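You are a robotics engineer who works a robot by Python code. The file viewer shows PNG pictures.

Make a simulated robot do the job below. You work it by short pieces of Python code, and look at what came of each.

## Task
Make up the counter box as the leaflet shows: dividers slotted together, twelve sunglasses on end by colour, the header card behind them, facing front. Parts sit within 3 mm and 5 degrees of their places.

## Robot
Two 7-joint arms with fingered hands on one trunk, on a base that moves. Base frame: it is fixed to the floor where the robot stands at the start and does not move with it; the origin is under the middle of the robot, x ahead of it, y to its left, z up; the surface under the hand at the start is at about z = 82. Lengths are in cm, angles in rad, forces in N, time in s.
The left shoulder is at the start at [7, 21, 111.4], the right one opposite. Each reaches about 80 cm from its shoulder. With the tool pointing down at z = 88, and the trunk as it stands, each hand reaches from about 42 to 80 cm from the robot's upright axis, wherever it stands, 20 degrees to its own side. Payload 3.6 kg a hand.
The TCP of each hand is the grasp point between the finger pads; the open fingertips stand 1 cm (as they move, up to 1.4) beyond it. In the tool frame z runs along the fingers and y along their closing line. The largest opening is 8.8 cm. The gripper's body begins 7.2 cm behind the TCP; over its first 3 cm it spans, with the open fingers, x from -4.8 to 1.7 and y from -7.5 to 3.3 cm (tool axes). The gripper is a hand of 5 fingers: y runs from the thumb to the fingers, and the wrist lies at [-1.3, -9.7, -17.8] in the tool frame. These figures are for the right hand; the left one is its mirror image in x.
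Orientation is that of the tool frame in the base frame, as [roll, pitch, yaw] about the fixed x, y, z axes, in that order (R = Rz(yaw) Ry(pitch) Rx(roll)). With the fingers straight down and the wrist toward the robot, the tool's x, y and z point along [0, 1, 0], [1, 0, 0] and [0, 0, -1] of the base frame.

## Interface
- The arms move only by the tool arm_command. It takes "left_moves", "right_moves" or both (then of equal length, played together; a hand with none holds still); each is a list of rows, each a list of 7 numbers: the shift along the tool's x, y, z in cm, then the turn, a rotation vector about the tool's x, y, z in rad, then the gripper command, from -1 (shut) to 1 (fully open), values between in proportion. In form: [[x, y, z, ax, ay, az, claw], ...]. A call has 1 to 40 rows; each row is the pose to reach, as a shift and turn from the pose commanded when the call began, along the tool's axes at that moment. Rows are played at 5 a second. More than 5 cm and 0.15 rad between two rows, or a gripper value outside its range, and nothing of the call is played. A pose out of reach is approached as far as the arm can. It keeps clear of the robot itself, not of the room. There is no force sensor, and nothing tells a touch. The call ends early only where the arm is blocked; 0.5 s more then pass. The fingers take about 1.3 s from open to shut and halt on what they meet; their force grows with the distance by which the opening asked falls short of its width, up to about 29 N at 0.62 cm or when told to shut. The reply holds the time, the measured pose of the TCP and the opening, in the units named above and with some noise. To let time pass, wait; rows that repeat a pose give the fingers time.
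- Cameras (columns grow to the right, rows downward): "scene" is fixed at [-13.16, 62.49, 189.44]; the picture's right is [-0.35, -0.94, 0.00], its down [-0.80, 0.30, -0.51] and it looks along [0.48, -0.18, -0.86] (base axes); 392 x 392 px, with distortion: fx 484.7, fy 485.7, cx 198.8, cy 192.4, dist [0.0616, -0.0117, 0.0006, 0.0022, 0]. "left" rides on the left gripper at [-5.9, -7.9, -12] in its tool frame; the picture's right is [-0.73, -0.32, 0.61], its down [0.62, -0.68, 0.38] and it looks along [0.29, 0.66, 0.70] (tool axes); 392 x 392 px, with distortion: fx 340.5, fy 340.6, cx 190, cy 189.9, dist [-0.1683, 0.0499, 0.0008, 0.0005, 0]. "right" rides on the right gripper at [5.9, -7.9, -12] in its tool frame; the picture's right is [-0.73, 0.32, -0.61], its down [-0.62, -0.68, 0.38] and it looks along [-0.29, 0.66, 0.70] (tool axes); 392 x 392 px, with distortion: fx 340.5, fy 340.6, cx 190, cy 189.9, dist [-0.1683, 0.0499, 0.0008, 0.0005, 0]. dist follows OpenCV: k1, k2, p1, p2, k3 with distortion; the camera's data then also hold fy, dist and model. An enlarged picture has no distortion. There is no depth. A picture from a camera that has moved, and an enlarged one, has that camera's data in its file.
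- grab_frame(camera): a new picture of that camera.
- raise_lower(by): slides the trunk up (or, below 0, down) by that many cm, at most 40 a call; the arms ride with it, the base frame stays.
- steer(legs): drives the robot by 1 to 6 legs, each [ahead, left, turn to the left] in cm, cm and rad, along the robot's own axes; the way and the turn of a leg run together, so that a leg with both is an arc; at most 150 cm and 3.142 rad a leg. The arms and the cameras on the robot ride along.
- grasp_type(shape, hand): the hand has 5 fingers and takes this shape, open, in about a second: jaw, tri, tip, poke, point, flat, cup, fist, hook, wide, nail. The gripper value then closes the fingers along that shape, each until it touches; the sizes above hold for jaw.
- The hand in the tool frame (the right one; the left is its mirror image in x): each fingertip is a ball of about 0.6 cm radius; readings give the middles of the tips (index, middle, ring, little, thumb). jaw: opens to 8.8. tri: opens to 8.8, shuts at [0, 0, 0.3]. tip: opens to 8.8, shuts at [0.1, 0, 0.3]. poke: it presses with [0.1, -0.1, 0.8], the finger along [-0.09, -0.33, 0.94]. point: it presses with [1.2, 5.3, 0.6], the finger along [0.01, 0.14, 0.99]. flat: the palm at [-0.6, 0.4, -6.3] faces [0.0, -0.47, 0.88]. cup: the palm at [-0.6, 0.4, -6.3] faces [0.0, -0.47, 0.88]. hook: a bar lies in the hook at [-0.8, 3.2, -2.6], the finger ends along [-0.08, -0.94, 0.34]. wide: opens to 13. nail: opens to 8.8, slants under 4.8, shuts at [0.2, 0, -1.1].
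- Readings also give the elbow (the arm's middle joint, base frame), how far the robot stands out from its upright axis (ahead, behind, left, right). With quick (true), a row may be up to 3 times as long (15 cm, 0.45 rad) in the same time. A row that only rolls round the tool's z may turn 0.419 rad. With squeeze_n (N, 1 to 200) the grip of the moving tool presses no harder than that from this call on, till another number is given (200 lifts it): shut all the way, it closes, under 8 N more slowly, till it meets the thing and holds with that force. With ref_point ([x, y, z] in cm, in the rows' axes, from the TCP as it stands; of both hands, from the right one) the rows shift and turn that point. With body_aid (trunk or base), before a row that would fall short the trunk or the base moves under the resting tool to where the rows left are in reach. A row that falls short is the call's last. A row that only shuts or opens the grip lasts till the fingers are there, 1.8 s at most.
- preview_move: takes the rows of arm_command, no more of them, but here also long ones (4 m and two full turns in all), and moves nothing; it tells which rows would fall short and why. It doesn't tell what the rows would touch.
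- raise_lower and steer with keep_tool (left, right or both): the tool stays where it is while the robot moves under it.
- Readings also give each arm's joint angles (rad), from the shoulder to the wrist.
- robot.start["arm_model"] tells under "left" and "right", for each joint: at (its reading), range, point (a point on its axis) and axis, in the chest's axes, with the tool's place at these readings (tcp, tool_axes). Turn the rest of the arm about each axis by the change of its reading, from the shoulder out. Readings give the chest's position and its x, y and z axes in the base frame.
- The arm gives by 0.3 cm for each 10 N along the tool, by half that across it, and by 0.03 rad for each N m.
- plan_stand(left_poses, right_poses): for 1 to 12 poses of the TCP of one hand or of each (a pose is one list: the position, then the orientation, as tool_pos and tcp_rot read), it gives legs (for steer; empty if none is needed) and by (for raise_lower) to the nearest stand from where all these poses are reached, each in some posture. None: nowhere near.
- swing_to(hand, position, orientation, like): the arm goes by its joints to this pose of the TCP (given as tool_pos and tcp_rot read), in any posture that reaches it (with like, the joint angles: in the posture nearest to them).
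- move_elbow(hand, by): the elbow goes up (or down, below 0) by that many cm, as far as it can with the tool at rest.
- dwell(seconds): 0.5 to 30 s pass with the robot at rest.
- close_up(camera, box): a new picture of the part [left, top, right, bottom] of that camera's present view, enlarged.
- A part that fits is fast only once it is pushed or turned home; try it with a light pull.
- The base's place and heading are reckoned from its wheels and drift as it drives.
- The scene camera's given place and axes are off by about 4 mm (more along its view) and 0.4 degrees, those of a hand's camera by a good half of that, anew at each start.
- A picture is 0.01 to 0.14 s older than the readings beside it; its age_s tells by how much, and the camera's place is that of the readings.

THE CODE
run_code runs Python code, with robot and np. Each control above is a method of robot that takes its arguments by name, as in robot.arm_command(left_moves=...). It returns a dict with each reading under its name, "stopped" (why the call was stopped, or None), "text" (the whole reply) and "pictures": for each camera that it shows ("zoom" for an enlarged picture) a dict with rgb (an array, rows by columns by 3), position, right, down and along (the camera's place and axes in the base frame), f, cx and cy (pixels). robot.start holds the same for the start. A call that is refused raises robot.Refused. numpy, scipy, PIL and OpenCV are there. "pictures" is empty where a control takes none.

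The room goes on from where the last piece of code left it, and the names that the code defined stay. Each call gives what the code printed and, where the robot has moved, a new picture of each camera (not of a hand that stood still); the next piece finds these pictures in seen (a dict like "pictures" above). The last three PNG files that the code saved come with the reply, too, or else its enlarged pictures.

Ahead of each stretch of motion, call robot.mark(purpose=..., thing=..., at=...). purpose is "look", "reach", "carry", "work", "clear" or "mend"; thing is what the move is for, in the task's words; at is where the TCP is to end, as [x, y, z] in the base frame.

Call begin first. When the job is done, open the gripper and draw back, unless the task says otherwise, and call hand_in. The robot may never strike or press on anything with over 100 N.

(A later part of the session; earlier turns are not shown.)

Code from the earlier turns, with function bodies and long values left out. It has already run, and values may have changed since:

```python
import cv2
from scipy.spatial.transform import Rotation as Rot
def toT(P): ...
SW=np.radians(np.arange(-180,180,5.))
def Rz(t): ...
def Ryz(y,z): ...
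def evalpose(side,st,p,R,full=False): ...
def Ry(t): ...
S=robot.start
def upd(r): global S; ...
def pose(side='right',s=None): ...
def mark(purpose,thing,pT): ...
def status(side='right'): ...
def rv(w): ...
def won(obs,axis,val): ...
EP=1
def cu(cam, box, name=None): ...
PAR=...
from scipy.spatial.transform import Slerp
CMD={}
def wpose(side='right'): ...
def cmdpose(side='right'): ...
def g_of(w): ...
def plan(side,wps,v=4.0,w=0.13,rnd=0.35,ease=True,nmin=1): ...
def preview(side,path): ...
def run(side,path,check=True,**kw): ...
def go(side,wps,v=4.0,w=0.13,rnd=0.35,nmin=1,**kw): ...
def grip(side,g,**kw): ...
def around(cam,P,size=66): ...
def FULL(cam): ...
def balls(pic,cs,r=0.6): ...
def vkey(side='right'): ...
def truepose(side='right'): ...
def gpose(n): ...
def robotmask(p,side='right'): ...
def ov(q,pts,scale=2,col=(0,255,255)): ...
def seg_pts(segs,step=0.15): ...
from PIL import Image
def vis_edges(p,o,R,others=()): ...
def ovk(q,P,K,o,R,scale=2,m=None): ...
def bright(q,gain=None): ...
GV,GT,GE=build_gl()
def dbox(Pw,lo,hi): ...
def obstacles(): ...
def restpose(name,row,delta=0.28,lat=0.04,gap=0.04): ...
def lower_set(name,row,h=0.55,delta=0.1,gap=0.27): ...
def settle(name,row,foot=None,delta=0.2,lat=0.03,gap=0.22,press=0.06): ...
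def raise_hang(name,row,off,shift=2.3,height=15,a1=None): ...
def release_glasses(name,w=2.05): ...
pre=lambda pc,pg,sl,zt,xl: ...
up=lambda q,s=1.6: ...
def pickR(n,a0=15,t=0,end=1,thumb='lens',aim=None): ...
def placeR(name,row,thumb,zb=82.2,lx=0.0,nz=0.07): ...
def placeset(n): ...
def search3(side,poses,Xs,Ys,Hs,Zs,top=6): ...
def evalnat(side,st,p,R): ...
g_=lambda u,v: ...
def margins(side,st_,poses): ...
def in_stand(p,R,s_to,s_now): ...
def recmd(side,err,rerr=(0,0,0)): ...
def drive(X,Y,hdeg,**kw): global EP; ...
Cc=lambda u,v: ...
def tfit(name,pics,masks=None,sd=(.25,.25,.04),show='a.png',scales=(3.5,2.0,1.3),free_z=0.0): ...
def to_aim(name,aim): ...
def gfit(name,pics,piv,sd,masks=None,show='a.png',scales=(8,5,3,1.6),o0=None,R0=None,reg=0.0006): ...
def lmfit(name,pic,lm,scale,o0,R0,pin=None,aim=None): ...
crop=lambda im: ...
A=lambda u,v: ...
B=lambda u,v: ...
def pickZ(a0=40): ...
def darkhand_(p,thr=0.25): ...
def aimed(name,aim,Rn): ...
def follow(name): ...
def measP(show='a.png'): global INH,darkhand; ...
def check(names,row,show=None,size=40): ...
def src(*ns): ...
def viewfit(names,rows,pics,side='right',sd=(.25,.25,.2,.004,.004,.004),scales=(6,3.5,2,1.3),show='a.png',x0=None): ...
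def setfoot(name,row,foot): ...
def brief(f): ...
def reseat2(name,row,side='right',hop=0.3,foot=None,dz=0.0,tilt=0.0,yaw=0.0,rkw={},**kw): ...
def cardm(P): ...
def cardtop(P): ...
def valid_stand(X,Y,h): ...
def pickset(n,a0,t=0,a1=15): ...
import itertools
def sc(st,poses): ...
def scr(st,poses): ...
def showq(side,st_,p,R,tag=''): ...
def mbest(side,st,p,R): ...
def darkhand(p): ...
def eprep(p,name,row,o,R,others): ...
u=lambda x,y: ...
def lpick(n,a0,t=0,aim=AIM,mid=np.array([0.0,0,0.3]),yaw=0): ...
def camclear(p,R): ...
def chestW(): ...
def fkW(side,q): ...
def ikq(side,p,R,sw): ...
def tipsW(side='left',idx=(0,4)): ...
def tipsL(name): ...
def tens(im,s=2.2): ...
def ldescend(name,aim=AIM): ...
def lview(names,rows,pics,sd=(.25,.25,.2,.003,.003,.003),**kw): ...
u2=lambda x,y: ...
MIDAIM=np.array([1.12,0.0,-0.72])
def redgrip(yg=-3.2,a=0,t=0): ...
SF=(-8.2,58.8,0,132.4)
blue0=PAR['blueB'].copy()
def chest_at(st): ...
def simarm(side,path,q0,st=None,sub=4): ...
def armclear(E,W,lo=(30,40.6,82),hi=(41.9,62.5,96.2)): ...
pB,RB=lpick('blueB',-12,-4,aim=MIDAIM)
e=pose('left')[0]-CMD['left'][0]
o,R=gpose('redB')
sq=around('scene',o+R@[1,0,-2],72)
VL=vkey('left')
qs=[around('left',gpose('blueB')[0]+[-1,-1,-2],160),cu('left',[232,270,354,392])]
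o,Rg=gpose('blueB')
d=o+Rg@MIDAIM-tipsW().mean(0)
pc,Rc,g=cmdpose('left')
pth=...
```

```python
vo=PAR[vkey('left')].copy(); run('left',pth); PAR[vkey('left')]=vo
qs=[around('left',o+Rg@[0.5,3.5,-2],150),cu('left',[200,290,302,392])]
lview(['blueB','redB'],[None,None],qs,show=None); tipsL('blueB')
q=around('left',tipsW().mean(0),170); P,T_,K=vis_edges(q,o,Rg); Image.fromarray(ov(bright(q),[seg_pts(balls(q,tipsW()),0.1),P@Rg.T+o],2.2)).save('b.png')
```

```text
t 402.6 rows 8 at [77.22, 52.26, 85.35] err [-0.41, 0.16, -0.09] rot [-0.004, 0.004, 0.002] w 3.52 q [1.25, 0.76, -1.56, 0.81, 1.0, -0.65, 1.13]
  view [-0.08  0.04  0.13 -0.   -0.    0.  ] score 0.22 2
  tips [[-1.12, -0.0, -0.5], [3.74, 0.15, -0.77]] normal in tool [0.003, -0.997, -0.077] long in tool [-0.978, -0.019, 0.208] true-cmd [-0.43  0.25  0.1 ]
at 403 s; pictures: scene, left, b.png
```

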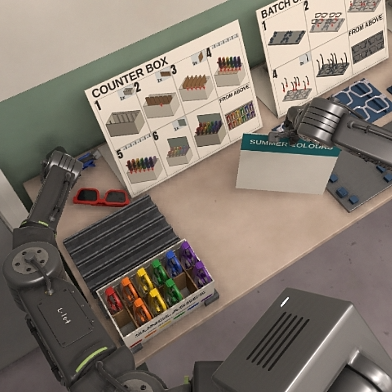

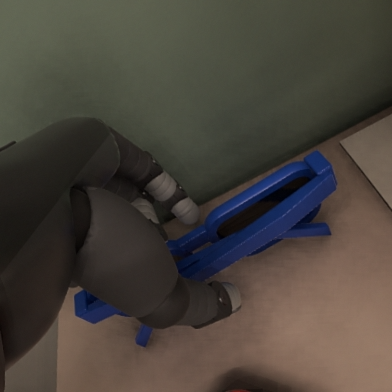

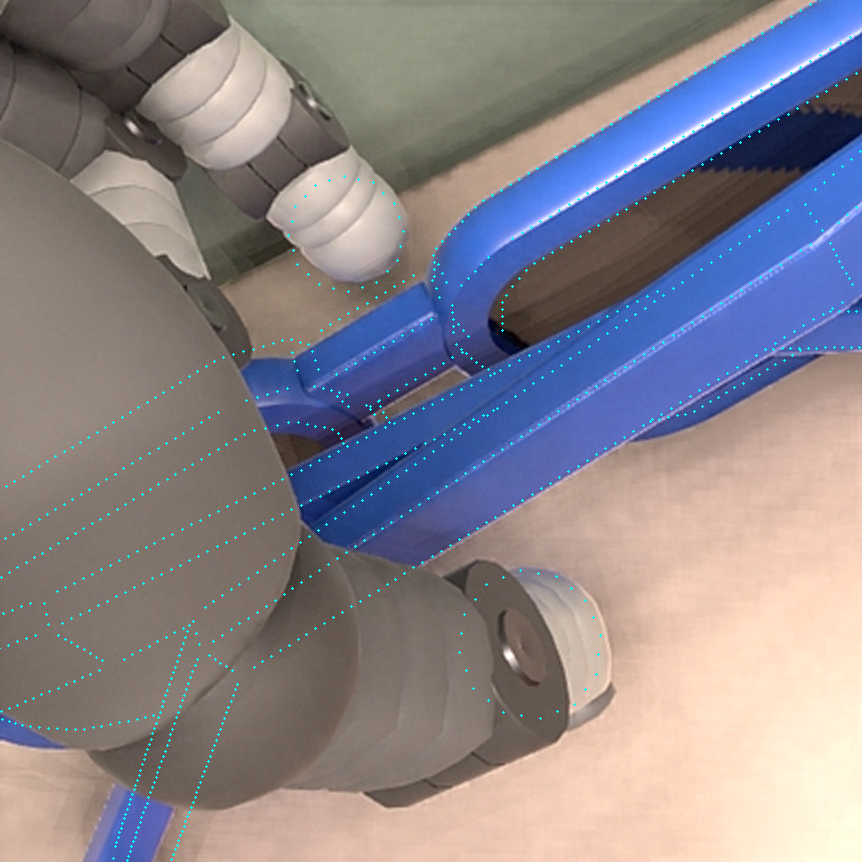

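```python
pc,Rc,g=cmdpose('left'); vo=PAR[vkey('left')].copy(); d=Rg@[-0.17,0,-0.2]
run('left',[(pc+d,Rc,g),(pc+d,Rc,-1)],squeeze_n=10); PAR[vkey('left')]=vo
print(np.array(S['left_fingertips'])[[0,4]]); tipsL('blueB')
qs=[around('left',o+Rg@[0.5,3.5,-2],150),around('left',o+Rg@[1,-6,-1.5],100)]
gfit('blueB',qs,[1,0,-0.7],[.12,.12,.05,.03,.02,.02],show='a.png',scales=(5,3,1.6)); tipsL('blueB')
```

```text
t 404.4 rows 2 at [77.54, 52.24, 85.17] err [-0.26, 0.13, -0.07] rot [-0.004, 0.004, 0.002] w 1.74 q [1.25, 0.75, -1.55, 0.78, 1.01, -0.64, 1.11]
[[-0.01  1.27  0.3 ]
 [-0.02 -1.56  0.15]]
  tips [[-0.32, 0.12, -0.69], [2.51, 0.16, -0.75]] normal in tool [0.003, -0.997, -0.077] long in tool [-0.978, -0.019, 0.208] true-cmd [-0.28  0.21  0.12]
  blueB [78.64 52.46 85.95] normal [-1.   -0.08  0.  ] long [ 0.08 -1.   -0.02] score 0.26
  tips [[-0.16, 0.09, -0.79], [2.67, 0.15, -0.86]] normal in tool [0.01, -0.997, -0.08] long in tool [-0.973, -0.029, 0.229] true-cmd [-0.28  0.21  0.12]
at 404 s; pictures: scene, left, a.png
```

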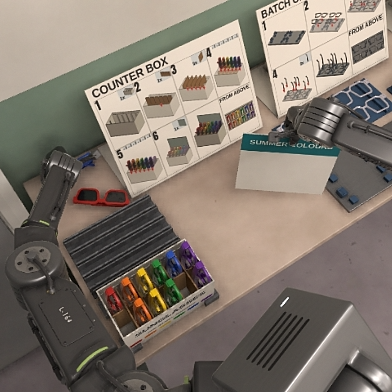

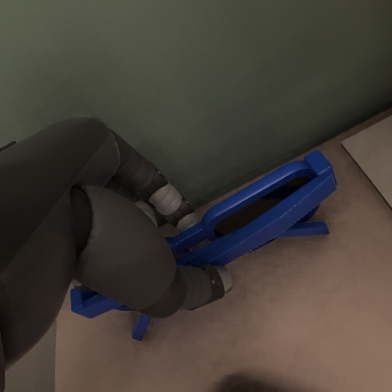

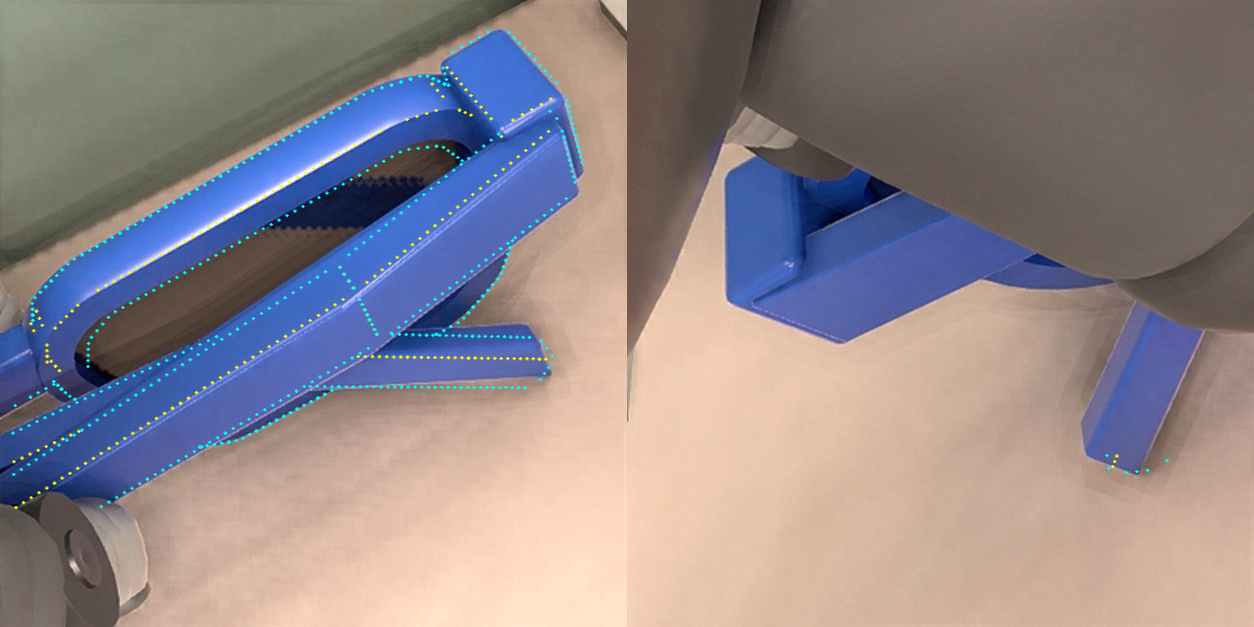

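```python
pt,Rt=truepose('left'); o_,R_=blue0[:3]+[0.08,0,0],rv(blue0[3:]); INHL=(Rt.T@(o_-pt),Rt.T@R_); offL=pt-cmdpose('left')[0]; zpick=wpose('left')[0][2]
pc,Rc,g=cmdpose('left'); PAR['_b']=np.r_[48,28.5,85.85,0,0,np.pi/2]; oS,RSg=gpose('_b'); dR=RSg@R_.T; pS=oS+dR@(pt-o_)-offL; RS=dR@Rc
mark('carry','blue sunglasses',pS+offL); a=FULL('left')['rgb']
go('left',[(pc+[-0.6,0,4.5],None,None)],v=1.3); print(np.array(S['left_fingertips'])[[0,4]])
b=FULL('left')['rgb']; Image.fromarray(cv2.resize(np.hstack([a,b])[100:370],None,fx=2,fy=2,interpolation=cv2.INTER_CUBIC)*1).save('a.png')
```

```text
t 406.0 rows 5 at [76.79, 52.39, 89.56] err [-0.41, 0.28, -0.18] rot [-0.004, 0.004, 0.002] w 1.74 q [1.32, 0.84, -1.53, 0.96, 0.98, -0.76, 1.15]
[[-0.01  1.27  0.3 ]
 [-0.02 -1.56  0.15]]
at 406 s; pictures: scene, left, a.png
```

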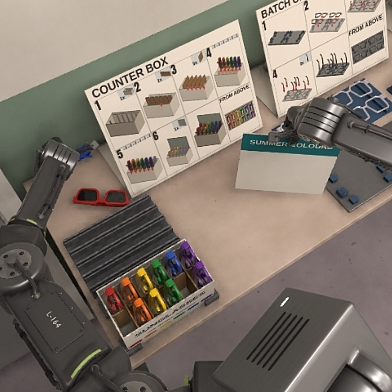

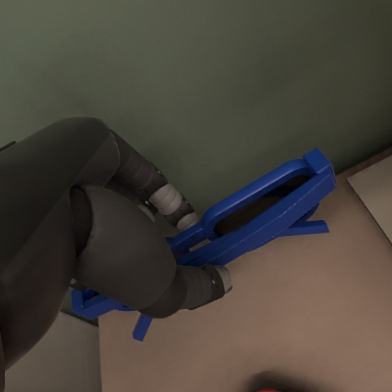

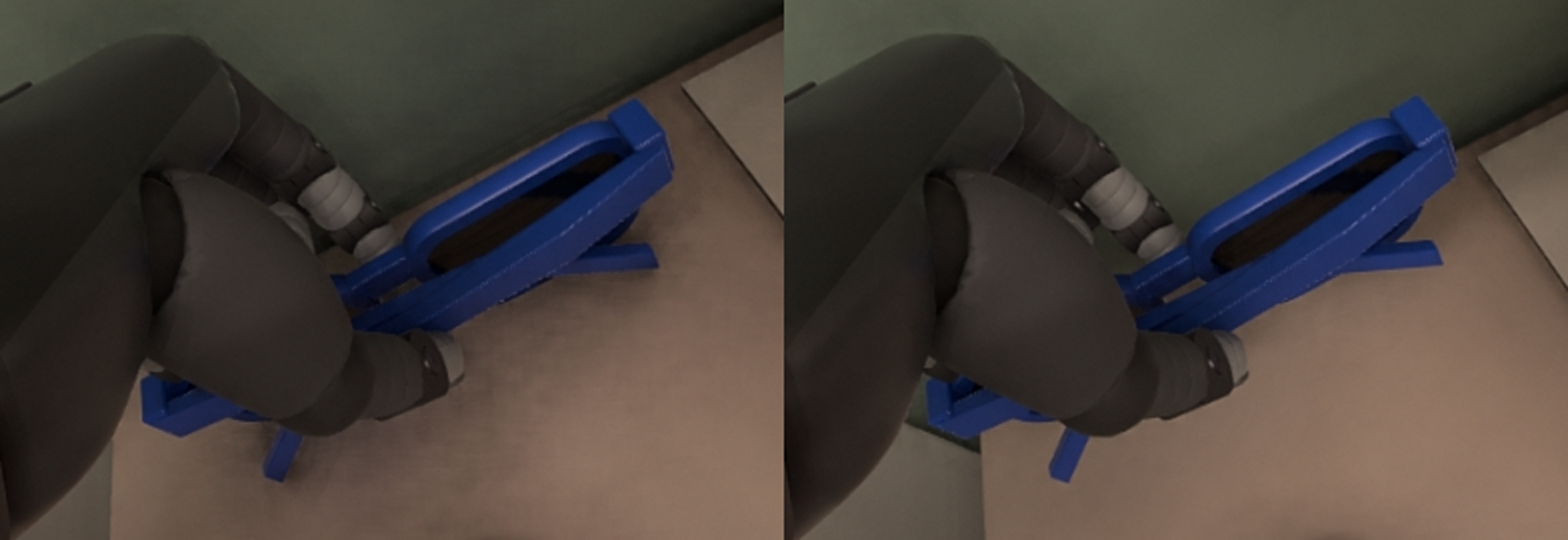

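```python
pc,Rc,g=cmdpose('left'); sl=Slerp([0,1],Rot.from_matrix([Rc,RS]))
pth=plan('left',[([68,52,92.5],sl(0.2).as_matrix(),None),([57,43,92.5],sl(0.62).as_matrix(),None),(pS+[0.3,0.5,4.0],RS,None),(pS+[0,0,0.6],RS,None)],v=[2.4,2.8,2.4,1.0],w=0.11)
def leafd(W):
    d=(63+0.59*(np.clip(W[:,2],82,108)-82)-W[:,0])/1.161; return np.hypot(d,np.maximum(0,W[:,1]-43.45)).min()
HANDL=np.array([[0,4.3,-2.5],[4.8,3.5,-3.5],[4.8,0,-5],[4.8,3.3,-9],[-1.8,3.3,-8],[-1.8,-5.7,-7],[-7.3,-8.3,-12.3],[-5.9,-9.3,-12.3],[-5.9,-7.9,-10.7],[0,-2.3,0.5]])
sim=simarm('left',[(p_+offL,R_,0) for p_,R_,_ in pth],S['left_joint angles'])
for (p_,R_,_),(q_,E,W_,e) in zip(pth,sim):
    G=(GV@INHL[1].T+INHL[0])@R_.T+p_+offL; Hh=HANDL@R_.T+p_+offL
    print(p_.round(1),'leaf %.1f %.1f'%(leafd(G),leafd(Hh)),'box %.1f %.1f'%(dbox(G,[30,40.6,82],[41.9,62.5,96.2]),dbox(Hh,[30,40.6,82],[41.9,62.5,96.2])),'rack %.1f'%dbox(G,[43,39.5,82],[61,63.5,84.6]),'arm',armclear(E,W_),'minY %.1f'%Hh[:,1].min(),q_.round(1))
print(preview('left',pth),wpose('right')[0]+wpose('right')[1]@[10.5,0,0])
```

```text
[76.4 52.1 90. ] leaf 7.3 7.4 box 32.5 25.1 rack 13.6 arm 11.2 minY 47.0 [ 1.3  0.9 -1.5  1.   1.  -0.8  1.1]
[74.2 52.1 90.6] leaf 4.8 9.2 box 30.8 22.9 rack 12.0 arm 12.0 minY 47.7 [ 1.3  1.  -1.5  1.2  1.  -0.8  1.1]
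[71.9 52.  91.3] leaf 2.6 8.5 box 28.3 20.8 rack 9.8 arm 12.5 minY 48.5 [ 1.3  1.  -1.5  1.3  1.  -0.8  1.1]
[69.7 52.  92. ] leaf 1.8 8.4 box 25.6 18.9 rack 7.7 arm 12.8 minY 49.2 [ 1.3  1.1 -1.5  1.4  1.  -0.8  1. ]
[67.6 51.5 92.5] leaf 2.3 7.8 box 23.0 17.2 rack 5.9 arm 12.9 minY 49.7 [ 1.3  1.1 -1.5  1.5  1.  -0.7  1. ]
[65.8 50.2 92.5] leaf 2.9 6.1 box 20.7 15.7 rack 4.7 arm 12.6 minY 49.4 [ 1.3  1.2 -1.5  1.6  1.1 -0.7  0.9]
[64.1 48.8 92.5] leaf 4.3 5.0 box 18.4 14.5 rack 4.4 arm 12.3 minY 47.6 [ 1.3  1.2 -1.6  1.6  1.2 -0.7  0.8]
[62.4 47.4 92.5] leaf 5.0 5.0 box 16.0 13.3 rack 4.4 arm 12.0 minY 45.8 [ 1.3  1.2 -1.6  1.6  1.2 -0.7  0.6]
[60.6 46.  92.5] leaf 5.4 6.1 box 13.8 12.1 rack 4.4 arm 11.7 minY 43.9 [ 1.3  1.1 -1.6  1.6  1.3 -0.6  0.5]
[58.9 44.6 92.5] leaf 5.4 5.8 box 11.5 11.1 rack 4.4 arm 11.5 minY 42.2 [ 1.3  1.1 -1.6  1.7  1.4 -0.6  0.4]
[57.2 43.1 92.4] leaf 5.1 6.5 box 9.5 10.2 rack 4.4 arm 11.2 minY 40.3 [ 1.3  1.1 -1.6  1.7  1.5 -0.6  0.3]
[55.9 41.3 92.1] leaf 5.1 7.4 box 8.1 9.3 rack 4.0 arm 10.7 minY 38.3 [ 1.3  1.1 -1.5  1.6  1.5 -0.7  0.2]
[54.6 39.3 91.6] leaf 5.8 8.3 box 7.2 8.5 rack 3.5 arm 10.2 minY 36.1 [ 1.3  1.  -1.5  1.6  1.6 -0.7  0. ]
[53.4 37.3 91.1] leaf 6.6 9.2 box 6.9 7.7 rack 3.1 arm 9.7 minY 33.9 [ 1.3  1.  -1.5  1.6  1.7 -0.7 -0.1]
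[52.1 35.4 90.6] leaf 7.3 10.2 box 7.0 6.9 rack 2.8 arm 9.1 minY 31.8 [ 1.3  0.9 -1.5  1.5  1.7 -0.7 -0.2]
[50.8 33.4 90.1] leaf 8.2 11.2 box 7.6 6.2 rack 4.2 arm 8.6 minY 29.7 [ 1.3  0.8 -1.5  1.5  1.8 -0.7 -0.3]
[49.5 31.4 89.6] leaf 9.0 12.2 box 8.7 5.6 rack 6.3 arm 8.0 minY 27.6 [ 1.3  0.8 -1.5  1.4  1.8 -0.8 -0.4]
[48.6 30.  89. ] leaf 9.5 12.9 box 9.6 5.1 rack 8.0 arm 7.4 minY 26.1 [ 1.3  0.7 -1.5  1.4  1.8 -0.8 -0.5]
[48.4 29.7 88.1] leaf 9.2 12.6 box 9.9 4.5 rack 8.3 arm 6.8 minY 25.8 [ 1.2  0.7 -1.5  1.4  1.8 -0.8 -0.5]
[48.3 29.5 87.1] leaf 8.8 12.2 box 10.0 3.9 rack 8.5 arm 6.1 minY 25.6 [ 1.2  0.7 -1.5  1.3  1.8 -0.8 -0.5]
[48.2 29.4 86.2] leaf 8.4 11.8 box 10.1 3.5 rack 8.6 arm 5.5 minY 25.5 [ 1.2  0.7 -1.5  1.3  1.8 -0.8 -0.5]
[48.2 29.3 85.8] leaf 8.3 11.7 box 10.2 3.5 rack 8.6 arm 5.2 minY 25.4 [ 1.2  0.7 -1.5  1.3  1.8 -0.8 -0.5]
every row is in reach [ 47.75  21.64 106.76]
at 406 s; pictures: scene
```

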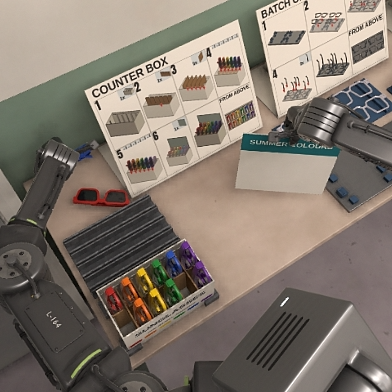

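```python
pth=plan('left',[([68,53.6,92.5],sl(0.2).as_matrix(),None),([57,43.5,92.8],sl(0.62).as_matrix(),None),(pS+[0.3,0.5,4.0],RS,None),(pS+[0,0,0.6],RS,None)],v=[2.4,2.8,2.4,1.0],w=0.11)
run('left',pth); print('elbow',toT(S['left_elbow']).round(0),'reading z over pick',wpose('left')[0][2]-zpick)
PAR[vkey('left')]=np.array([0,0,0.19,0,0,0.]); pt,Rt=truepose('left'); PAR['blueB']=np.r_[pt+Rt@INHL[0],Rot.from_matrix(Rt@INHL[1]).as_rotvec()]
o,R=gpose('blueB'); print(o,R.round(3).tolist())
sq=around('scene',o+R@[1,2,-2],64); sq['_rm']=robotmask(sq,'left'); lq=around('left',o+R@[0.5,3.5,-2],150)
gfit('blueB',[lq],[1,0,-0.7],[.06,.06,.05,.02,.02,.02],show=None,scales=(5,3,1.6)); o,R=gpose('blueB'); print('lowest',(GV@R.T+o)[:,2].min())
ims=[]
for q in (sq,lq): P,T_,K=vis_edges(q,o,R); ims.append(ovk(bright(q),P,K,o,R,2))
Image.fromarray(np.hstack(ims)).save('a.png')
```

```text
t 411.7 rows 23 at [47.95, 29.7, 85.75] err [-0.27, 0.36, -0.09] rot [-0.007, 0.002, 0.005] w 1.74 q [1.2, 0.66, -1.5, 1.33, 1.86, -0.75, -0.51]
elbow [ 41.  67. 110.] reading z over pick 0.5799999999999983
[48.01 28.65 86.44] [[0.002, -1.0, -0.002], [1.0, 0.002, 0.004], [-0.004, -0.002, 1.0]]
  blueB [48.   28.67 86.35] normal [-0.02  1.   -0.08] long [-1.   -0.03 -0.05] score 0.30
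lowest 81.87107473248194
at 412 s; pictures: scene, left, a.png
```

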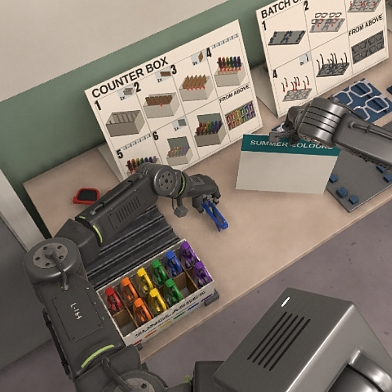

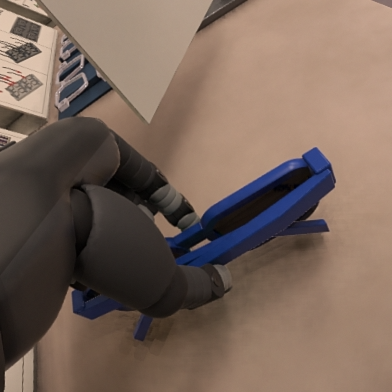

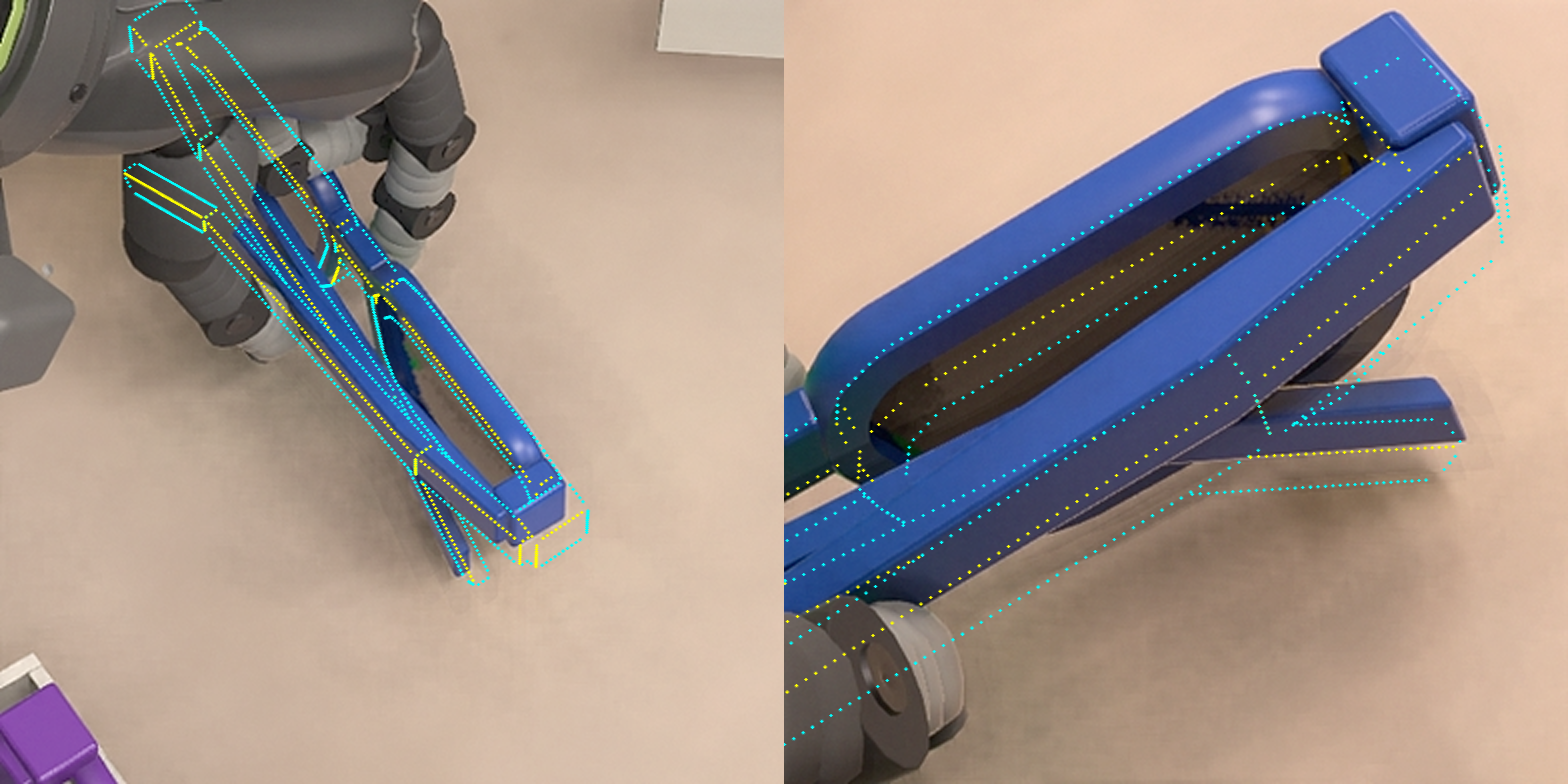

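```python
pc,Rc,g=cmdpose('left'); run('left',[(pc-[0,0,0.35],Rc,g),(pc-[0,0,0.6],Rc,g),(pc-[0,0,0.66],Rc,g)]); print(wpose('left')[0][2]-zpick)
PAR['blueB']=np.r_[48.1,28.8,85.85,0,0,np.pi/2]; o,R=gpose('blueB')
sq=around('scene',o+R@[1,3,-2],50); sq['_rm']=robotmask(sq,'left'); M=np.ones((392,392),bool); M[:110]=False
tfit('blueB',[sq],masks=[M],sd=(.3,.3,.03),scales=(6,3.5,2,1.3),show='a.png')
Image.fromarray(up(bright(cu('left',[200,130,350,280])),2)).save('b.png')
```

```text
t 412.4 rows 3 at [47.91, 29.56, 85.08] err [-0.3, 0.23, -0.1] rot [-0.007, 0.002, 0.005] w 1.74 q [1.19, 0.65, -1.5, 1.31, 1.86, -0.75, -0.52]
-0.09000000000000341
  blueB [48.419, 28.434, 85.85, 0.0, 0.0, 1.538] score 0.50
at 412 s; pictures: scene, left, a.png, b.png
```

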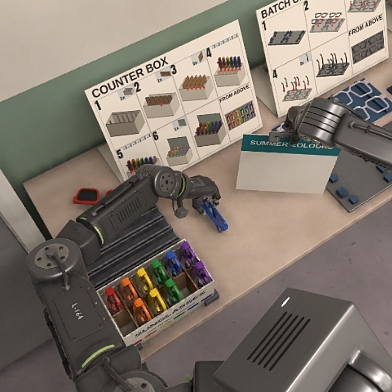

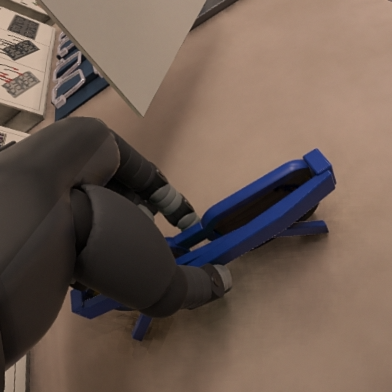

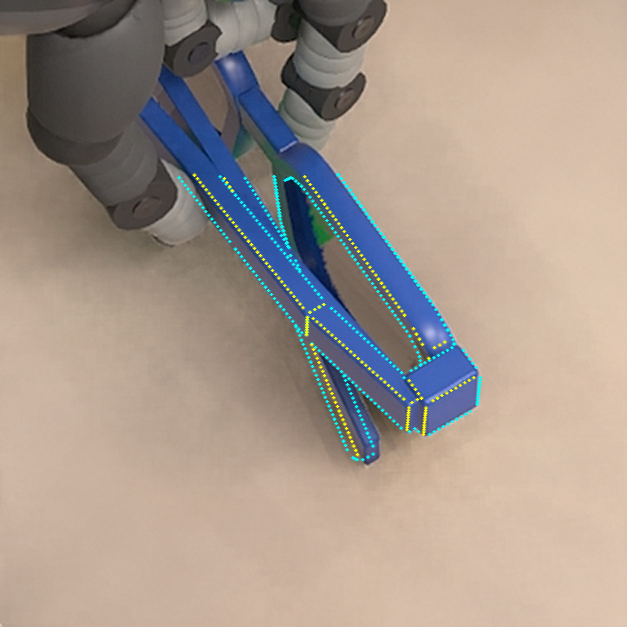

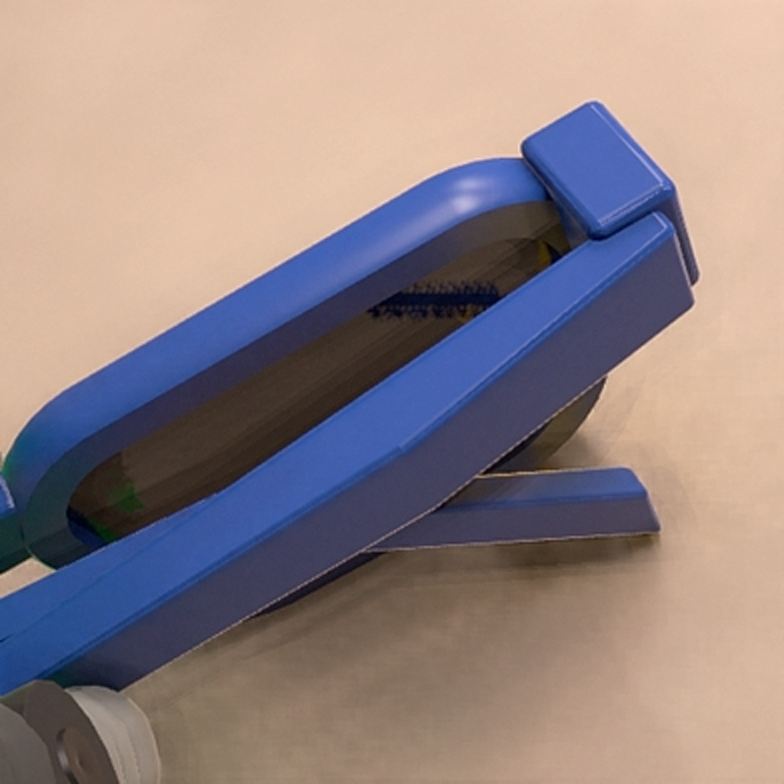

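```python
YG=-3.6
def handover(PL,phi,pit):
    """poses of both hands and the pair; the left holds a lens, the right takes the hinge"""
    Rg=Rz(np.radians(phi))@Ry(np.radians(pit))@np.c_[[1,0,0],[0,0,1],[0,-1,0]]; RL=Ryz(-Rg[:,2],Rg[:,0]); o=np.array(PL,float)+RL@[0,0,0.3]-Rg@[0.42,YG,-2.0]
    n=np.array([0,0.997,0.075]); l=np.array([0.09,0,-1.0]); l-=n*(l@n); l/=np.linalg.norm(l); RR=Rg@np.c_[n,l,np.cross(n,l)].T
    return RL,o+Rg@[0.72,6.45,-0.72]-RR@[0,0,0.24],RR,o,Rg
def mb2(side,st,p,R):
    r=evalpose(side,st,p,R,True)
    if r==-1: return -1,None,None
    Q,E,m=r; d=np.degrees(SW); wide=np.where((np.abs(d)>=10)&(np.abs(d)<=110)&((SW>0)==(side=='left')))[0]; i=wide[m[0,wide].argmax()]
    return min(m[0,i],Q[0,i,3]-0.25),int(d[i]),E[i]
res=[]
for X,Y,z,phi,pit in itertools.product((40,45,50),(52,58,64,70),(102,105,108,112),(-60,-45,-30,-15,0),(-15,0,15,30)):
    RL,pR,RR,o,Rg=handover((X,Y,z),phi,pit); a=mb2('left',SF,np.array([X,Y,z],float),RL); b=mb2('right',SF,pR,RR)
    if min(a[0],b[0])>0.2: res.append((round(float(min(a[0],b[0])),2),round(float(a[0]),2),a[1],round(float(b[0]),2),b[1],X,Y,z,phi,pit,a[2].round(0).tolist()))
res.sort(reverse=True)
for r in res[:14]: print(r)
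print()
for r in [r for r in res if r[9]==0][:10]: print(r)
```

```text
(0.21, 0.21, 14, 0.22, -110, 50, 64, 102, -15, 15, [9.0, 79.0, 103.0])
(0.2, 0.27, 20, 0.2, -110, 50, 70, 102, -15, 15, [8.0, 83.0, 103.0])
at 412 s; pictures: none, as the robot has not moved
```

```python
def mb3(side,st,p,R,lo=-20,hi=135):
    r=evalpose(side,st,p,R,True)
    if r==-1: return -1,None,None,None
    Q,E,m=r; d=np.degrees(SW)*(1 if side=='left' else -1); wide=np.where((d>=lo)&(d<=hi))[0]; i=wide[m[0,wide].argmax()]
    return round(float(min(m[0,i],Q[0,i,3]-0.25)),2),int(d[i]),E[i].round(0).tolist(),Q[0,i].round(2).tolist()
for X,Y,z,phi,pit in ((45,58,105,-15,0),(45,58,105,-45,0),(45,58,105,-45,15),(45,58,105,-70,15),(45,40,100,-45,0),(45,40,95,-45,0),(45,58,105,-15,30)):
    RL,pR,RR,o,Rg=handover((X,Y,z),phi,pit); print((X,Y,z,phi,pit)); print('   L',mb3('left',SF,np.array([X,Y,z],float),RL)); print('   R',mb3('right',SF,pR,RR))
res=[]
for Z,X,Y,z,phi,pit in itertools.product((125,132.4,139),(35,42,50),(46,54,62,70,78),(98,104,110),(-60,-40,-20,0,20),(-15,0,15,30)):
    st=(SF[0],SF[1],0,Z); RL,pR,RR,o,Rg=handover((X,Y,z),phi,pit); a=mb3('left',st,np.array([X,Y,z],float),RL)
    if a[0]<0.2: continue
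    b=mb3('right',st,pR,RR)
    if b[0]>0.2: res.append((min(a[0],b[0]),a[0],a[1],b[0],b[1],Z,X,Y,z,phi,pit,a[2]))
res.sort(reverse=True)
for r in res[:14]: print(r)
print()
for r in [r for r in res if r[5]==132.4 and r[8]>100][:12]: print(r)
```

```text
(45, 58, 105, -15, 0)
   L (-0.04, 20, [9.0, 78.0, 104.0], [0.31, 0.02, -1.02, 1.52, -1.28, -1.41, 3.04])
   R (0.31, 135, [25.0, 34.0, 148.0], [2.17, 0.19, -2.26, 1.87, 1.22, -1.05, 2.08])
(45, 58, 105, -45, 0)
   L (0.1, 75, [20.0, 91.0, 113.0], [0.85, 0.47, -1.69, 1.77, -0.81, -1.31, -2.86])
   R (0.03, 135, [26.0, 39.0, 147.0], [2.11, 0.04, -2.2, 1.7, 1.48, -1.39, 2.39])
(45, 58, 105, -45, 15)
   L (0.51, 25, [7.0, 86.0, 103.0], [0.22, 0.27, -0.83, 1.89, -0.71, -0.9, 2.46])
   R (0.24, 135, [26.0, 35.0, 147.0], [2.12, 0.15, -2.26, 1.6, 1.69, -1.18, 2.14])
(45, 58, 105, -70, 15)
   L (0.65, 25, [6.0, 87.0, 104.0], [0.17, 0.31, -0.56, 1.86, 0.21, -0.47, 1.56])
   R (0.05, 135, [26.0, 37.0, 146.0], [2.1, 0.09, -2.24, 1.54, 1.82, -1.36, 2.5])
(45, 40, 100, -45, 0)
   L (0.19, 55, [18.0, 72.0, 110.0], [0.7, -0.16, -1.61, 1.03, -0.94, -1.22, -2.81])
   R (0.14, 130, [23.0, 24.0, 145.0], [2.11, 0.52, -2.42, 2.0, 1.1, -1.25, 2.37])
(45, 40, 95, -45, 0)
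   L (0.12, 50, [15.0, 68.0, 109.0], [0.61, -0.28, -1.57, 0.71, -1.12, -1.13, -2.61])
   R (0.13, 130, [25.0, 25.0, 141.0], [1.98, 0.5, -2.44, 1.96, 0.99, -1.24, 2.45])
(45, 58, 105, -15, 30)
   L (-0.21, 135, [28.0, 72.0, 135.0], [1.74, -0.2, -2.41, 1.71, 0.86, -1.62, -2.43])
   R (0.33, 130, [27.0, 34.0, 143.0], [1.97, 0.18, -2.24, 1.24, 2.02, -1.05, 1.19])
(0.39, 0.4, 25, 0.39, 119, 139, 50, 54, 98, -40, 30, [12.0, 78.0, 111.0])
(0.38, 0.58, 14, 0.38, 119, 139, 42, 62, 98, -40, 30, [2.0, 84.0, 109.0])
(0.37, 0.42, 14, 0.37, 119, 139, 42, 54, 98, -40, 30, [6.0, 80.0, 109.0])
(0.37, 0.41, 40, 0.37, 119, 139, 50, 46, 98, -60, 30, [16.0, 77.0, 114.0])
(0.36, 0.56, 5, 0.36, 125, 139, 35, 70, 98, -40, 30, [-10.0, 85.0, 110.0])
(0.36, 0.51, 5, 0.36, 125, 139, 42, 62, 104, -40, 30, [-0.0, 81.0, 108.0])
(0.35, 0.66, 29, 0.35, 119, 139, 42, 54, 98, -60, 30, [7.0, 86.0, 110.0])
(0.35, 0.55, 25, 0.35, 125, 139, 50, 62, 98, -40, 30, [9.0, 83.0, 110.0])
(0.35, 0.42, 20, 0.35, 125, 139, 50, 54, 104, -40, 30, [11.0, 78.0, 111.0])
(0.35, 0.41, 20, 0.35, 125, 132.4, 50, 54, 98, -40, 30, [11.0, 78.0, 105.0])
(0.35, 0.35, 5, 0.37, 130, 139, 35, 70, 104, -40, 30, [-10.0, 85.0, 110.0])
(0.34, 0.53, 10, 0.34, 130, 139, 42, 70, 104, -40, 30, [-3.0, 84.0, 109.0])
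(0.34, 0.51, 25, 0.34, 130, 132.4, 42, 70, 98, -40, 30, [-0.0, 90.0, 103.0])
(0.34, 0.34, 25, 0.35, 125, 132.4, 42, 62, 98, -40, 30, [5.0, 87.0, 103.0])

(0.31, 0.34, 25, 0.31, 135, 132.4, 42, 70, 104, -40, 30, [1.0, 90.0, 104.0])
(0.29, 0.31, 14, 0.29, 130, 132.4, 50, 54, 104, -40, 30, [11.0, 77.0, 105.0])
(0.29, 0.29, 25, 0.29, 125, 132.4, 50, 46, 104, -40, 15, [14.0, 74.0, 107.0])
(0.28, 0.46, 20, 0.28, 130, 132.4, 50, 54, 104, -40, 15, [11.0, 79.0, 104.0])
(0.28, 0.42, 25, 0.28, 135, 132.4, 42, 62, 104, -60, 30, [4.0, 89.0, 104.0])
(0.27, 0.42, 10, 0.27, 135, 132.4, 50, 62, 104, -40, 30, [8.0, 80.0, 103.0])
(0.27, 0.32, 25, 0.27, 125, 132.4, 35, 54, 104, -60, 30, [5.0, 88.0, 104.0])
(0.26, 0.59, 20, 0.26, 135, 132.4, 50, 62, 104, -40, 15, [8.0, 84.0, 103.0])
(0.26, 0.56, 25, 0.26, 130, 132.4, 50, 54, 104, -60, 30, [13.0, 83.0, 105.0])
(0.25, 0.47, 40, 0.25, 125, 132.4, 50, 46, 104, -60, 30, [19.0, 80.0, 109.0])
(0.25, 0.45, 20, 0.25, 130, 132.4, 42, 54, 104, -60, 30, [7.0, 84.0, 103.0])
(0.25, 0.44, 25, 0.25, 135, 132.4, 42, 62, 104, -40, 15, [4.0, 88.0, 103.0])
at 412 s; pictures: none, as the robot has not moved
```

```python
res=[]
for X,Y,z,phi,pit in itertools.product((34,42,50),(38,46,54,62,70),(96,102,108),(-150,-130,-110,-90,-70,-50),(30,45,60,75,90)):
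    RL,pR,RR,o,Rg=handover((X,Y,z),phi,pit); a=mb3('left',SF,np.array([X,Y,z],float),RL,45,110)
    if a[0]<0.25: continue
    b=mb3('right',SF,pR,RR,20,125)
    if b[0]>0.2: res.append((min(a[0],b[0]),a[0],a[1],b[0],b[1],X,Y,z,phi,pit,b[2],b[3]))
res.sort(reverse=True)
for pit in (30,45,60,75,90):
    for r in [r for r in res if r[9]==pit and (r[7]>=102 or r[6]<40 or r[5]>45)][:5]: print(r)
    print()
```

```text
(0.34, 0.36, 45, 0.34, 119, 50, 46, 96, -50, 30, [27.0, 26.0, 136.0], [1.75, 0.48, -2.18, 1.26, 1.69, -1.08, 1.68])
(0.31, 0.31, 59, 0.31, 119, 50, 38, 96, -70, 30, [24.0, 20.0, 137.0], [1.81, 0.67, -2.23, 1.37, 1.65, -1.11, 1.94])
(0.3, 0.47, 45, 0.3, 119, 50, 54, 96, -50, 30, [29.0, 31.0, 136.0], [1.73, 0.3, -2.14, 1.19, 1.71, -1.11, 1.79])
(0.27, 0.55, 55, 0.27, 119, 50, 46, 96, -70, 30, [26.0, 25.0, 137.0], [1.79, 0.52, -2.19, 1.38, 1.65, -1.14, 2.11])
(0.26, 0.41, 50, 0.26, 115, 42, 38, 96, -70, 30, [19.0, 15.0, 137.0], [1.89, 0.88, -2.25, 1.78, 1.46, -1.15, 2.17])

(0.41, 1.02, 85, 0.41, 119, 50, 62, 96, -90, 45, [28.0, 31.0, 135.0], [1.73, 0.31, -2.16, 1.37, 1.83, -0.99, 2.59])
(0.38, 0.82, 80, 0.38, 115, 50, 54, 96, -90, 45, [26.0, 24.0, 135.0], [1.7, 0.53, -2.11, 1.45, 1.75, -1.03, 2.48])
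(0.38, 0.63, 75, 0.38, 119, 50, 54, 96, -70, 45, [28.0, 27.0, 134.0], [1.7, 0.42, -2.17, 1.2, 1.95, -1.04, 1.92])
(0.38, 0.6, 75, 0.38, 115, 50, 46, 96, -90, 45, [24.0, 20.0, 135.0], [1.72, 0.7, -2.14, 1.46, 1.76, -1.03, 2.31])
(0.38, 0.46, 90, 0.38, 119, 42, 62, 102, -70, 45, [27.0, 28.0, 140.0], [1.9, 0.41, -2.15, 1.62, 1.88, -1.04, 2.34])

(0.56, 0.85, 90, 0.56, 110, 50, 62, 96, -90, 60, [27.0, 25.0, 131.0], [1.56, 0.5, -2.01, 1.39, 1.85, -0.85, 2.4])
(0.54, 0.76, 85, 0.54, 110, 50, 54, 96, -90, 60, [24.0, 20.0, 131.0], [1.56, 0.68, -2.01, 1.41, 1.9, -0.88, 2.22])
(0.52, 0.62, 90, 0.52, 110, 50, 70, 96, -130, 60, [29.0, 33.0, 132.0], [1.59, 0.23, -2.04, 1.68, 1.24, -0.89, -2.33])
(0.51, 0.63, 95, 0.51, 115, 50, 70, 102, -130, 60, [29.0, 33.0, 137.0], [1.77, 0.24, -2.05, 1.75, 1.41, -0.89, -2.35])
(0.51, 0.59, 95, 0.51, 119, 50, 70, 108, -130, 60, [27.0, 33.0, 142.0], [1.94, 0.24, -2.05, 1.78, 1.6, -0.9, -2.41])

(0.7, 0.72, 100, 0.7, 100, 50, 70, 96, -90, 75, [27.0, 28.0, 125.0], [1.34, 0.42, -1.83, 1.25, 1.95, -0.71, 2.24])
(0.65, 0.65, 100, 0.67, 105, 50, 62, 96, -90, 75, [25.0, 23.0, 126.0], [1.37, 0.59, -1.9, 1.3, 2.1, -0.72, 2.04])
(0.65, 0.65, 100, 0.65, 105, 50, 70, 102, -90, 75, [27.0, 27.0, 130.0], [1.51, 0.46, -1.91, 1.37, 2.03, -0.72, 2.31])
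(0.62, 0.62, 105, 0.62, 105, 50, 70, 108, -90, 75, [27.0, 26.0, 133.0], [1.63, 0.49, -1.9, 1.45, 2.06, -0.8, 2.38])
(0.61, 0.84, 95, 0.61, 100, 50, 62, 96, -130, 75, [24.0, 21.0, 126.0], [1.35, 0.64, -1.95, 1.9, 0.7, -0.73, -2.26])

(0.76, 0.82, 95, 0.76, 85, 50, 70, 96, -130, 90, [23.0, 26.0, 117.0], [1.03, 0.5, -1.77, 1.75, 0.19, -0.66, -2.02])
(0.67, 0.79, 95, 0.67, 95, 50, 62, 96, -130, 90, [20.0, 20.0, 120.0], [1.09, 0.72, -1.85, 1.84, 0.15, -0.52, -1.98])
(0.65, 0.65, 85, 0.65, 100, 50, 54, 96, -130, 90, [16.0, 15.0, 122.0], [1.05, 0.93, -1.8, 1.86, 0.24, -0.34, -2.17])
(0.61, 0.75, 100, 0.61, 95, 50, 70, 102, -130, 90, [25.0, 25.0, 124.0], [1.28, 0.51, -1.91, 1.91, 0.29, -0.72, -1.88])
(0.57, 0.63, 100, 0.57, 55, 50, 62, 96, -110, 90, [13.0, 22.0, 110.0], [0.47, 0.6, -0.81, 1.58, 1.26, -0.81, 2.44])
at 412 s; pictures: none, as the robot has not moved
```

```python
pc,Rc,g=cmdpose('left'); pG,RG=redgrip(yg=YG); offL=np.array([-0.3,0.22,0.05]); RGc=rv([0.005,-0.003,-0.003])@RG; sl=Slerp([0,1],Rot.from_matrix([Rc,RGc]))
mark('clear','blue sunglasses',pc+[0,0,5]); grip('left',g_of(3.4))
pth=plan('left',[(pc+[0.6,0.2,4.5],None,None),([58,43,94],sl(0.55).as_matrix(),None),(pG-offL-RG[:,2]*6.5,RGc,None)],v=[2.0,3.8,3.4],w=0.13)
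print([armclear(E,W) for q_,E,W,e in simarm('left',pth,S['left_joint angles'])],[round(leafd(HANDL@R_.T+p_),1) for p_,R_,_ in pth])
mark('mend','red sunglasses',pG); run('left',pth)
upd(robot.grasp_type(shape='tri',hand='left')); CMD['left']=(CMD['left'][0],CMD['left'][1],1.0); print(S['left_fingertips'])
o,R=gpose('blueB'); tfit('blueB',[around('scene',o+R@[1,0,-2],66)],sd=(.3,.3,.03),scales=(6,3.5,2,1.3),show='b.png')
o,Rg=gpose('redB'); PAR[vkey('left')]=np.zeros(6); qs=[around('left',o+Rg@[0.3,-3.6,-2],130),around('left',o+Rg@[0.3,3.6,-2],130)]
lview(['redB'],[None],qs,sd=(.3,.3,.25,.003,.003,.003),scales=(10,6,3.5,2,1.3)); tipsL('redB')
```

```text
t 414.2 rows 1 at [47.94, 29.52, 84.97] err [-0.27, 0.18, -0.21] rot [-0.007, 0.002, 0.005] w 3.35 q [1.19, 0.65, -1.5, 1.32, 1.85, -0.74, -0.52]
[5.2, 6.5, 7.7, 9.0, 10.2, 11.4, 12.5, 13.2, 13.3, 13.4, 13.4, 13.4, 13.4] [np.float64(11.3), np.float64(12.0), np.float64(12.4), np.float64(11.5), np.float64(10.1), np.float64(8.8), np.float64(7.5), np.float64(5.9), np.float64(4.3), np.float64(3.6), np.float64(3.3), np.float64(5.1), np.float64(5.3)]
t 417.8 rows 13 at [68.65, 52.38, 90.4] err [-0.34, 0.18, -0.21] rot [-0.003, -0.001, 0.004] w 3.35 q [1.44, 1.05, -1.67, 1.32, 1.33, -0.74, 0.33]
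[[-0.73, 4.91, 0.32], [0.87, 4.54, 0.39], [2.12, -0.56, -4.73], [3.01, -0.68, -5.13], [-0.04, -4.93, 0.11]]
  blueB [48.356, 28.406, 85.85, 0.0, 0.0, 1.551] score 0.56
  view [ 0.17  0.16 -0.05 -0.   -0.    0.  ] score 0.57 2
  tips [[-5.76, -3.04, -6.95], [-5.94, -3.69, 2.89]] normal in tool [-0.003, -0.004, 1.0] long in tool [-1.0, -0.004, -0.003] true-cmd [-0.18  0.33 -0.26]
at 422 s; pictures: scene, left, b.png, a.png
```

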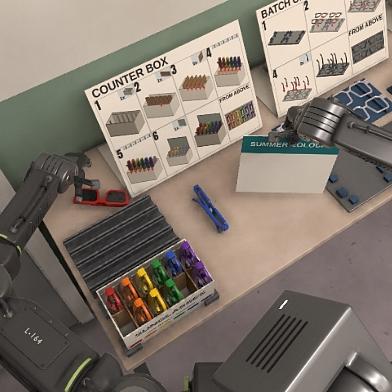

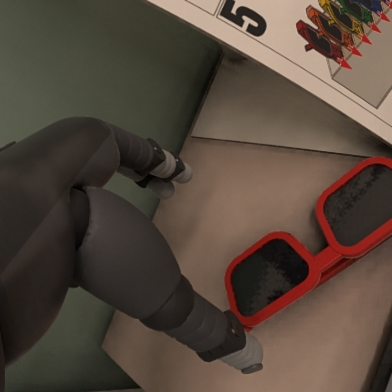

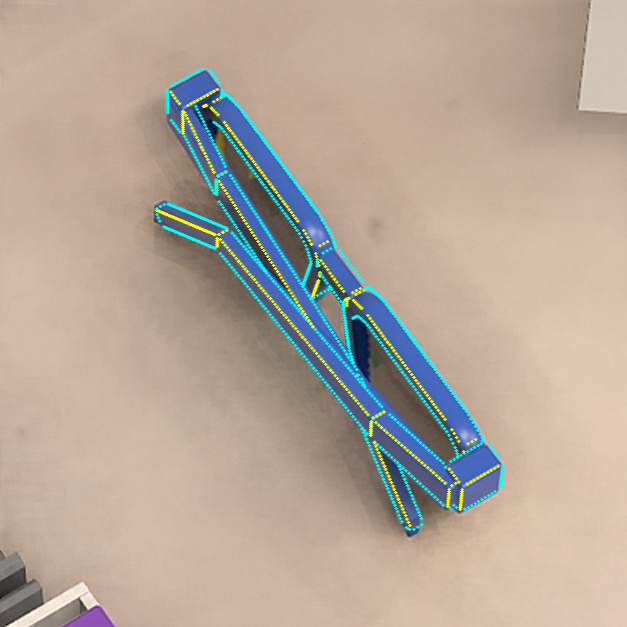

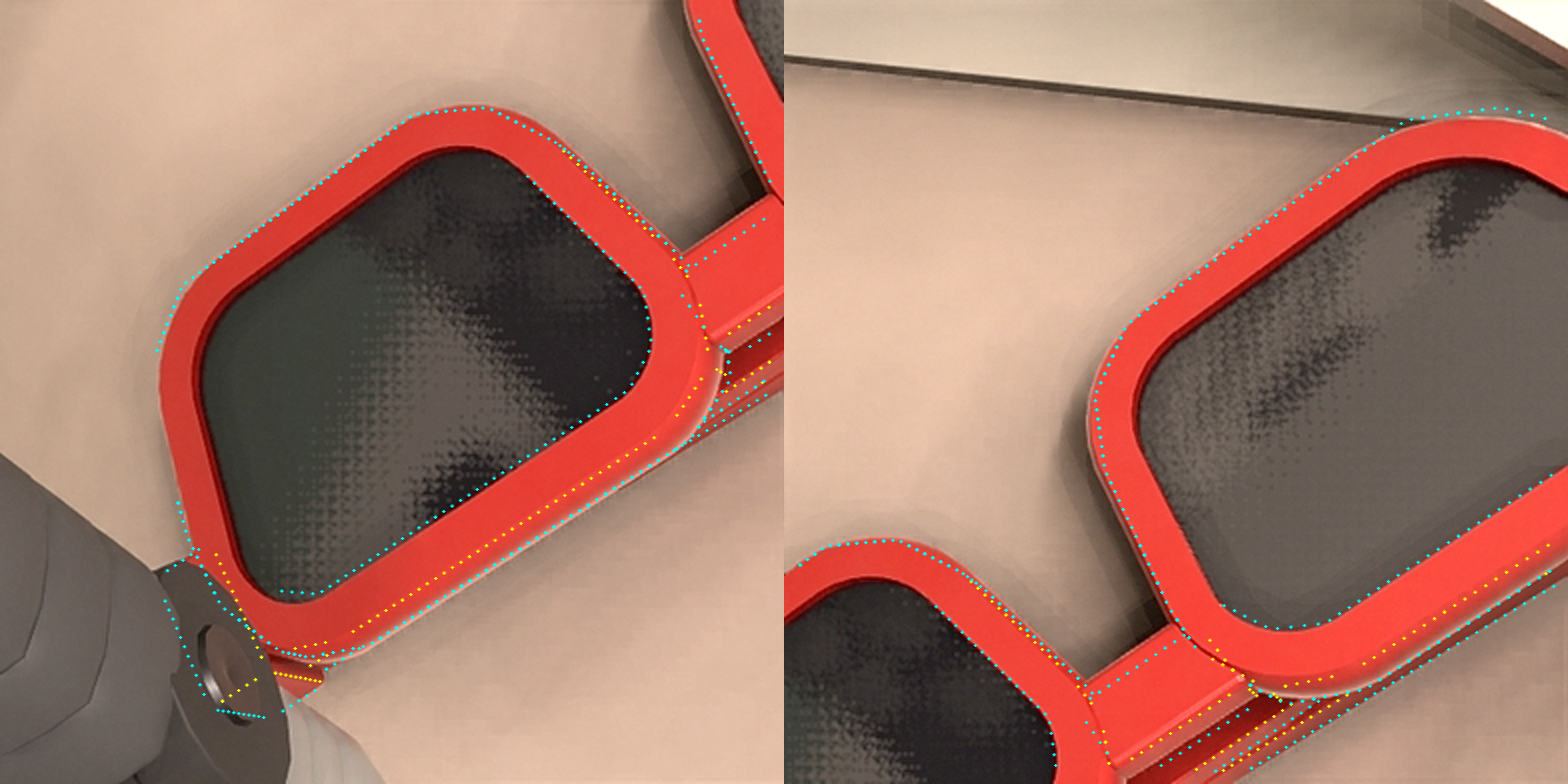

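```python
pt,Rt=truepose('left'); pc,Rc,g=cmdpose('left'); vo=PAR[vkey('left')].copy(); d=o+Rg@[0.33,YG,-1.93]-(pt+Rt@[0,0,0.33]); print(d.round(2))
fs=[0.12,0.35,0.6,0.8,0.94,1.0]; gs=[0.75,0.5,g_of(5.7)]+[g_of(5.7)]*3
run('left',[(pc+d*f,Rc,g_) for f,g_ in zip(fs,gs)]); PAR[vkey('left')]=vo
qs=[around('left',o+Rg@[0.3,-3.0,-2],150),around('left',o+Rg@[0.3,3.6,-2],150)]
lview(['redB'],[None],qs,show=None); print(((tipsW('left',(0,1,4))-o)@Rg).round(2),truepose('left')[0]-cmdpose('left')[0])
q=around('left',tipsW().mean(0),190); P,T_,K=vis_edges(q,o,Rg); sq=around('scene',tipsW().mean(0),50); P2,T_,K=vis_edges(sq,o,Rg)
Image.fromarray(np.hstack([ov(bright(q),[seg_pts(balls(q,tipsW('left',(0,1,4))),0.1),P@Rg.T+o],2),ov(bright(sq),[seg_pts(balls(sq,tipsW('left',(0,1,4))),0.1),P2@Rg.T+o],2)])).save('b.png')
```

```text
[-0.16  0.17 -6.06]
t 425.7 rows 6 at [68.54, 52.57, 84.31] err [-0.29, 0.2, -0.24] rot [-0.003, 0.001, 0.005] w 5.62 q [1.31, 1.0, -1.68, 1.24, 1.3, -0.62, 0.34]
  view [-0.09 -0.1   0.2  -0.01  0.    0.  ] score 0.57 2
[[ 0.12 -2.84 -5.36]
 [ 0.09 -4.34 -5.45]
 [ 0.13 -3.49  1.58]] [-0.23  0.24 -0.1 ]
at 426 s; pictures: scene, left, b.png
```

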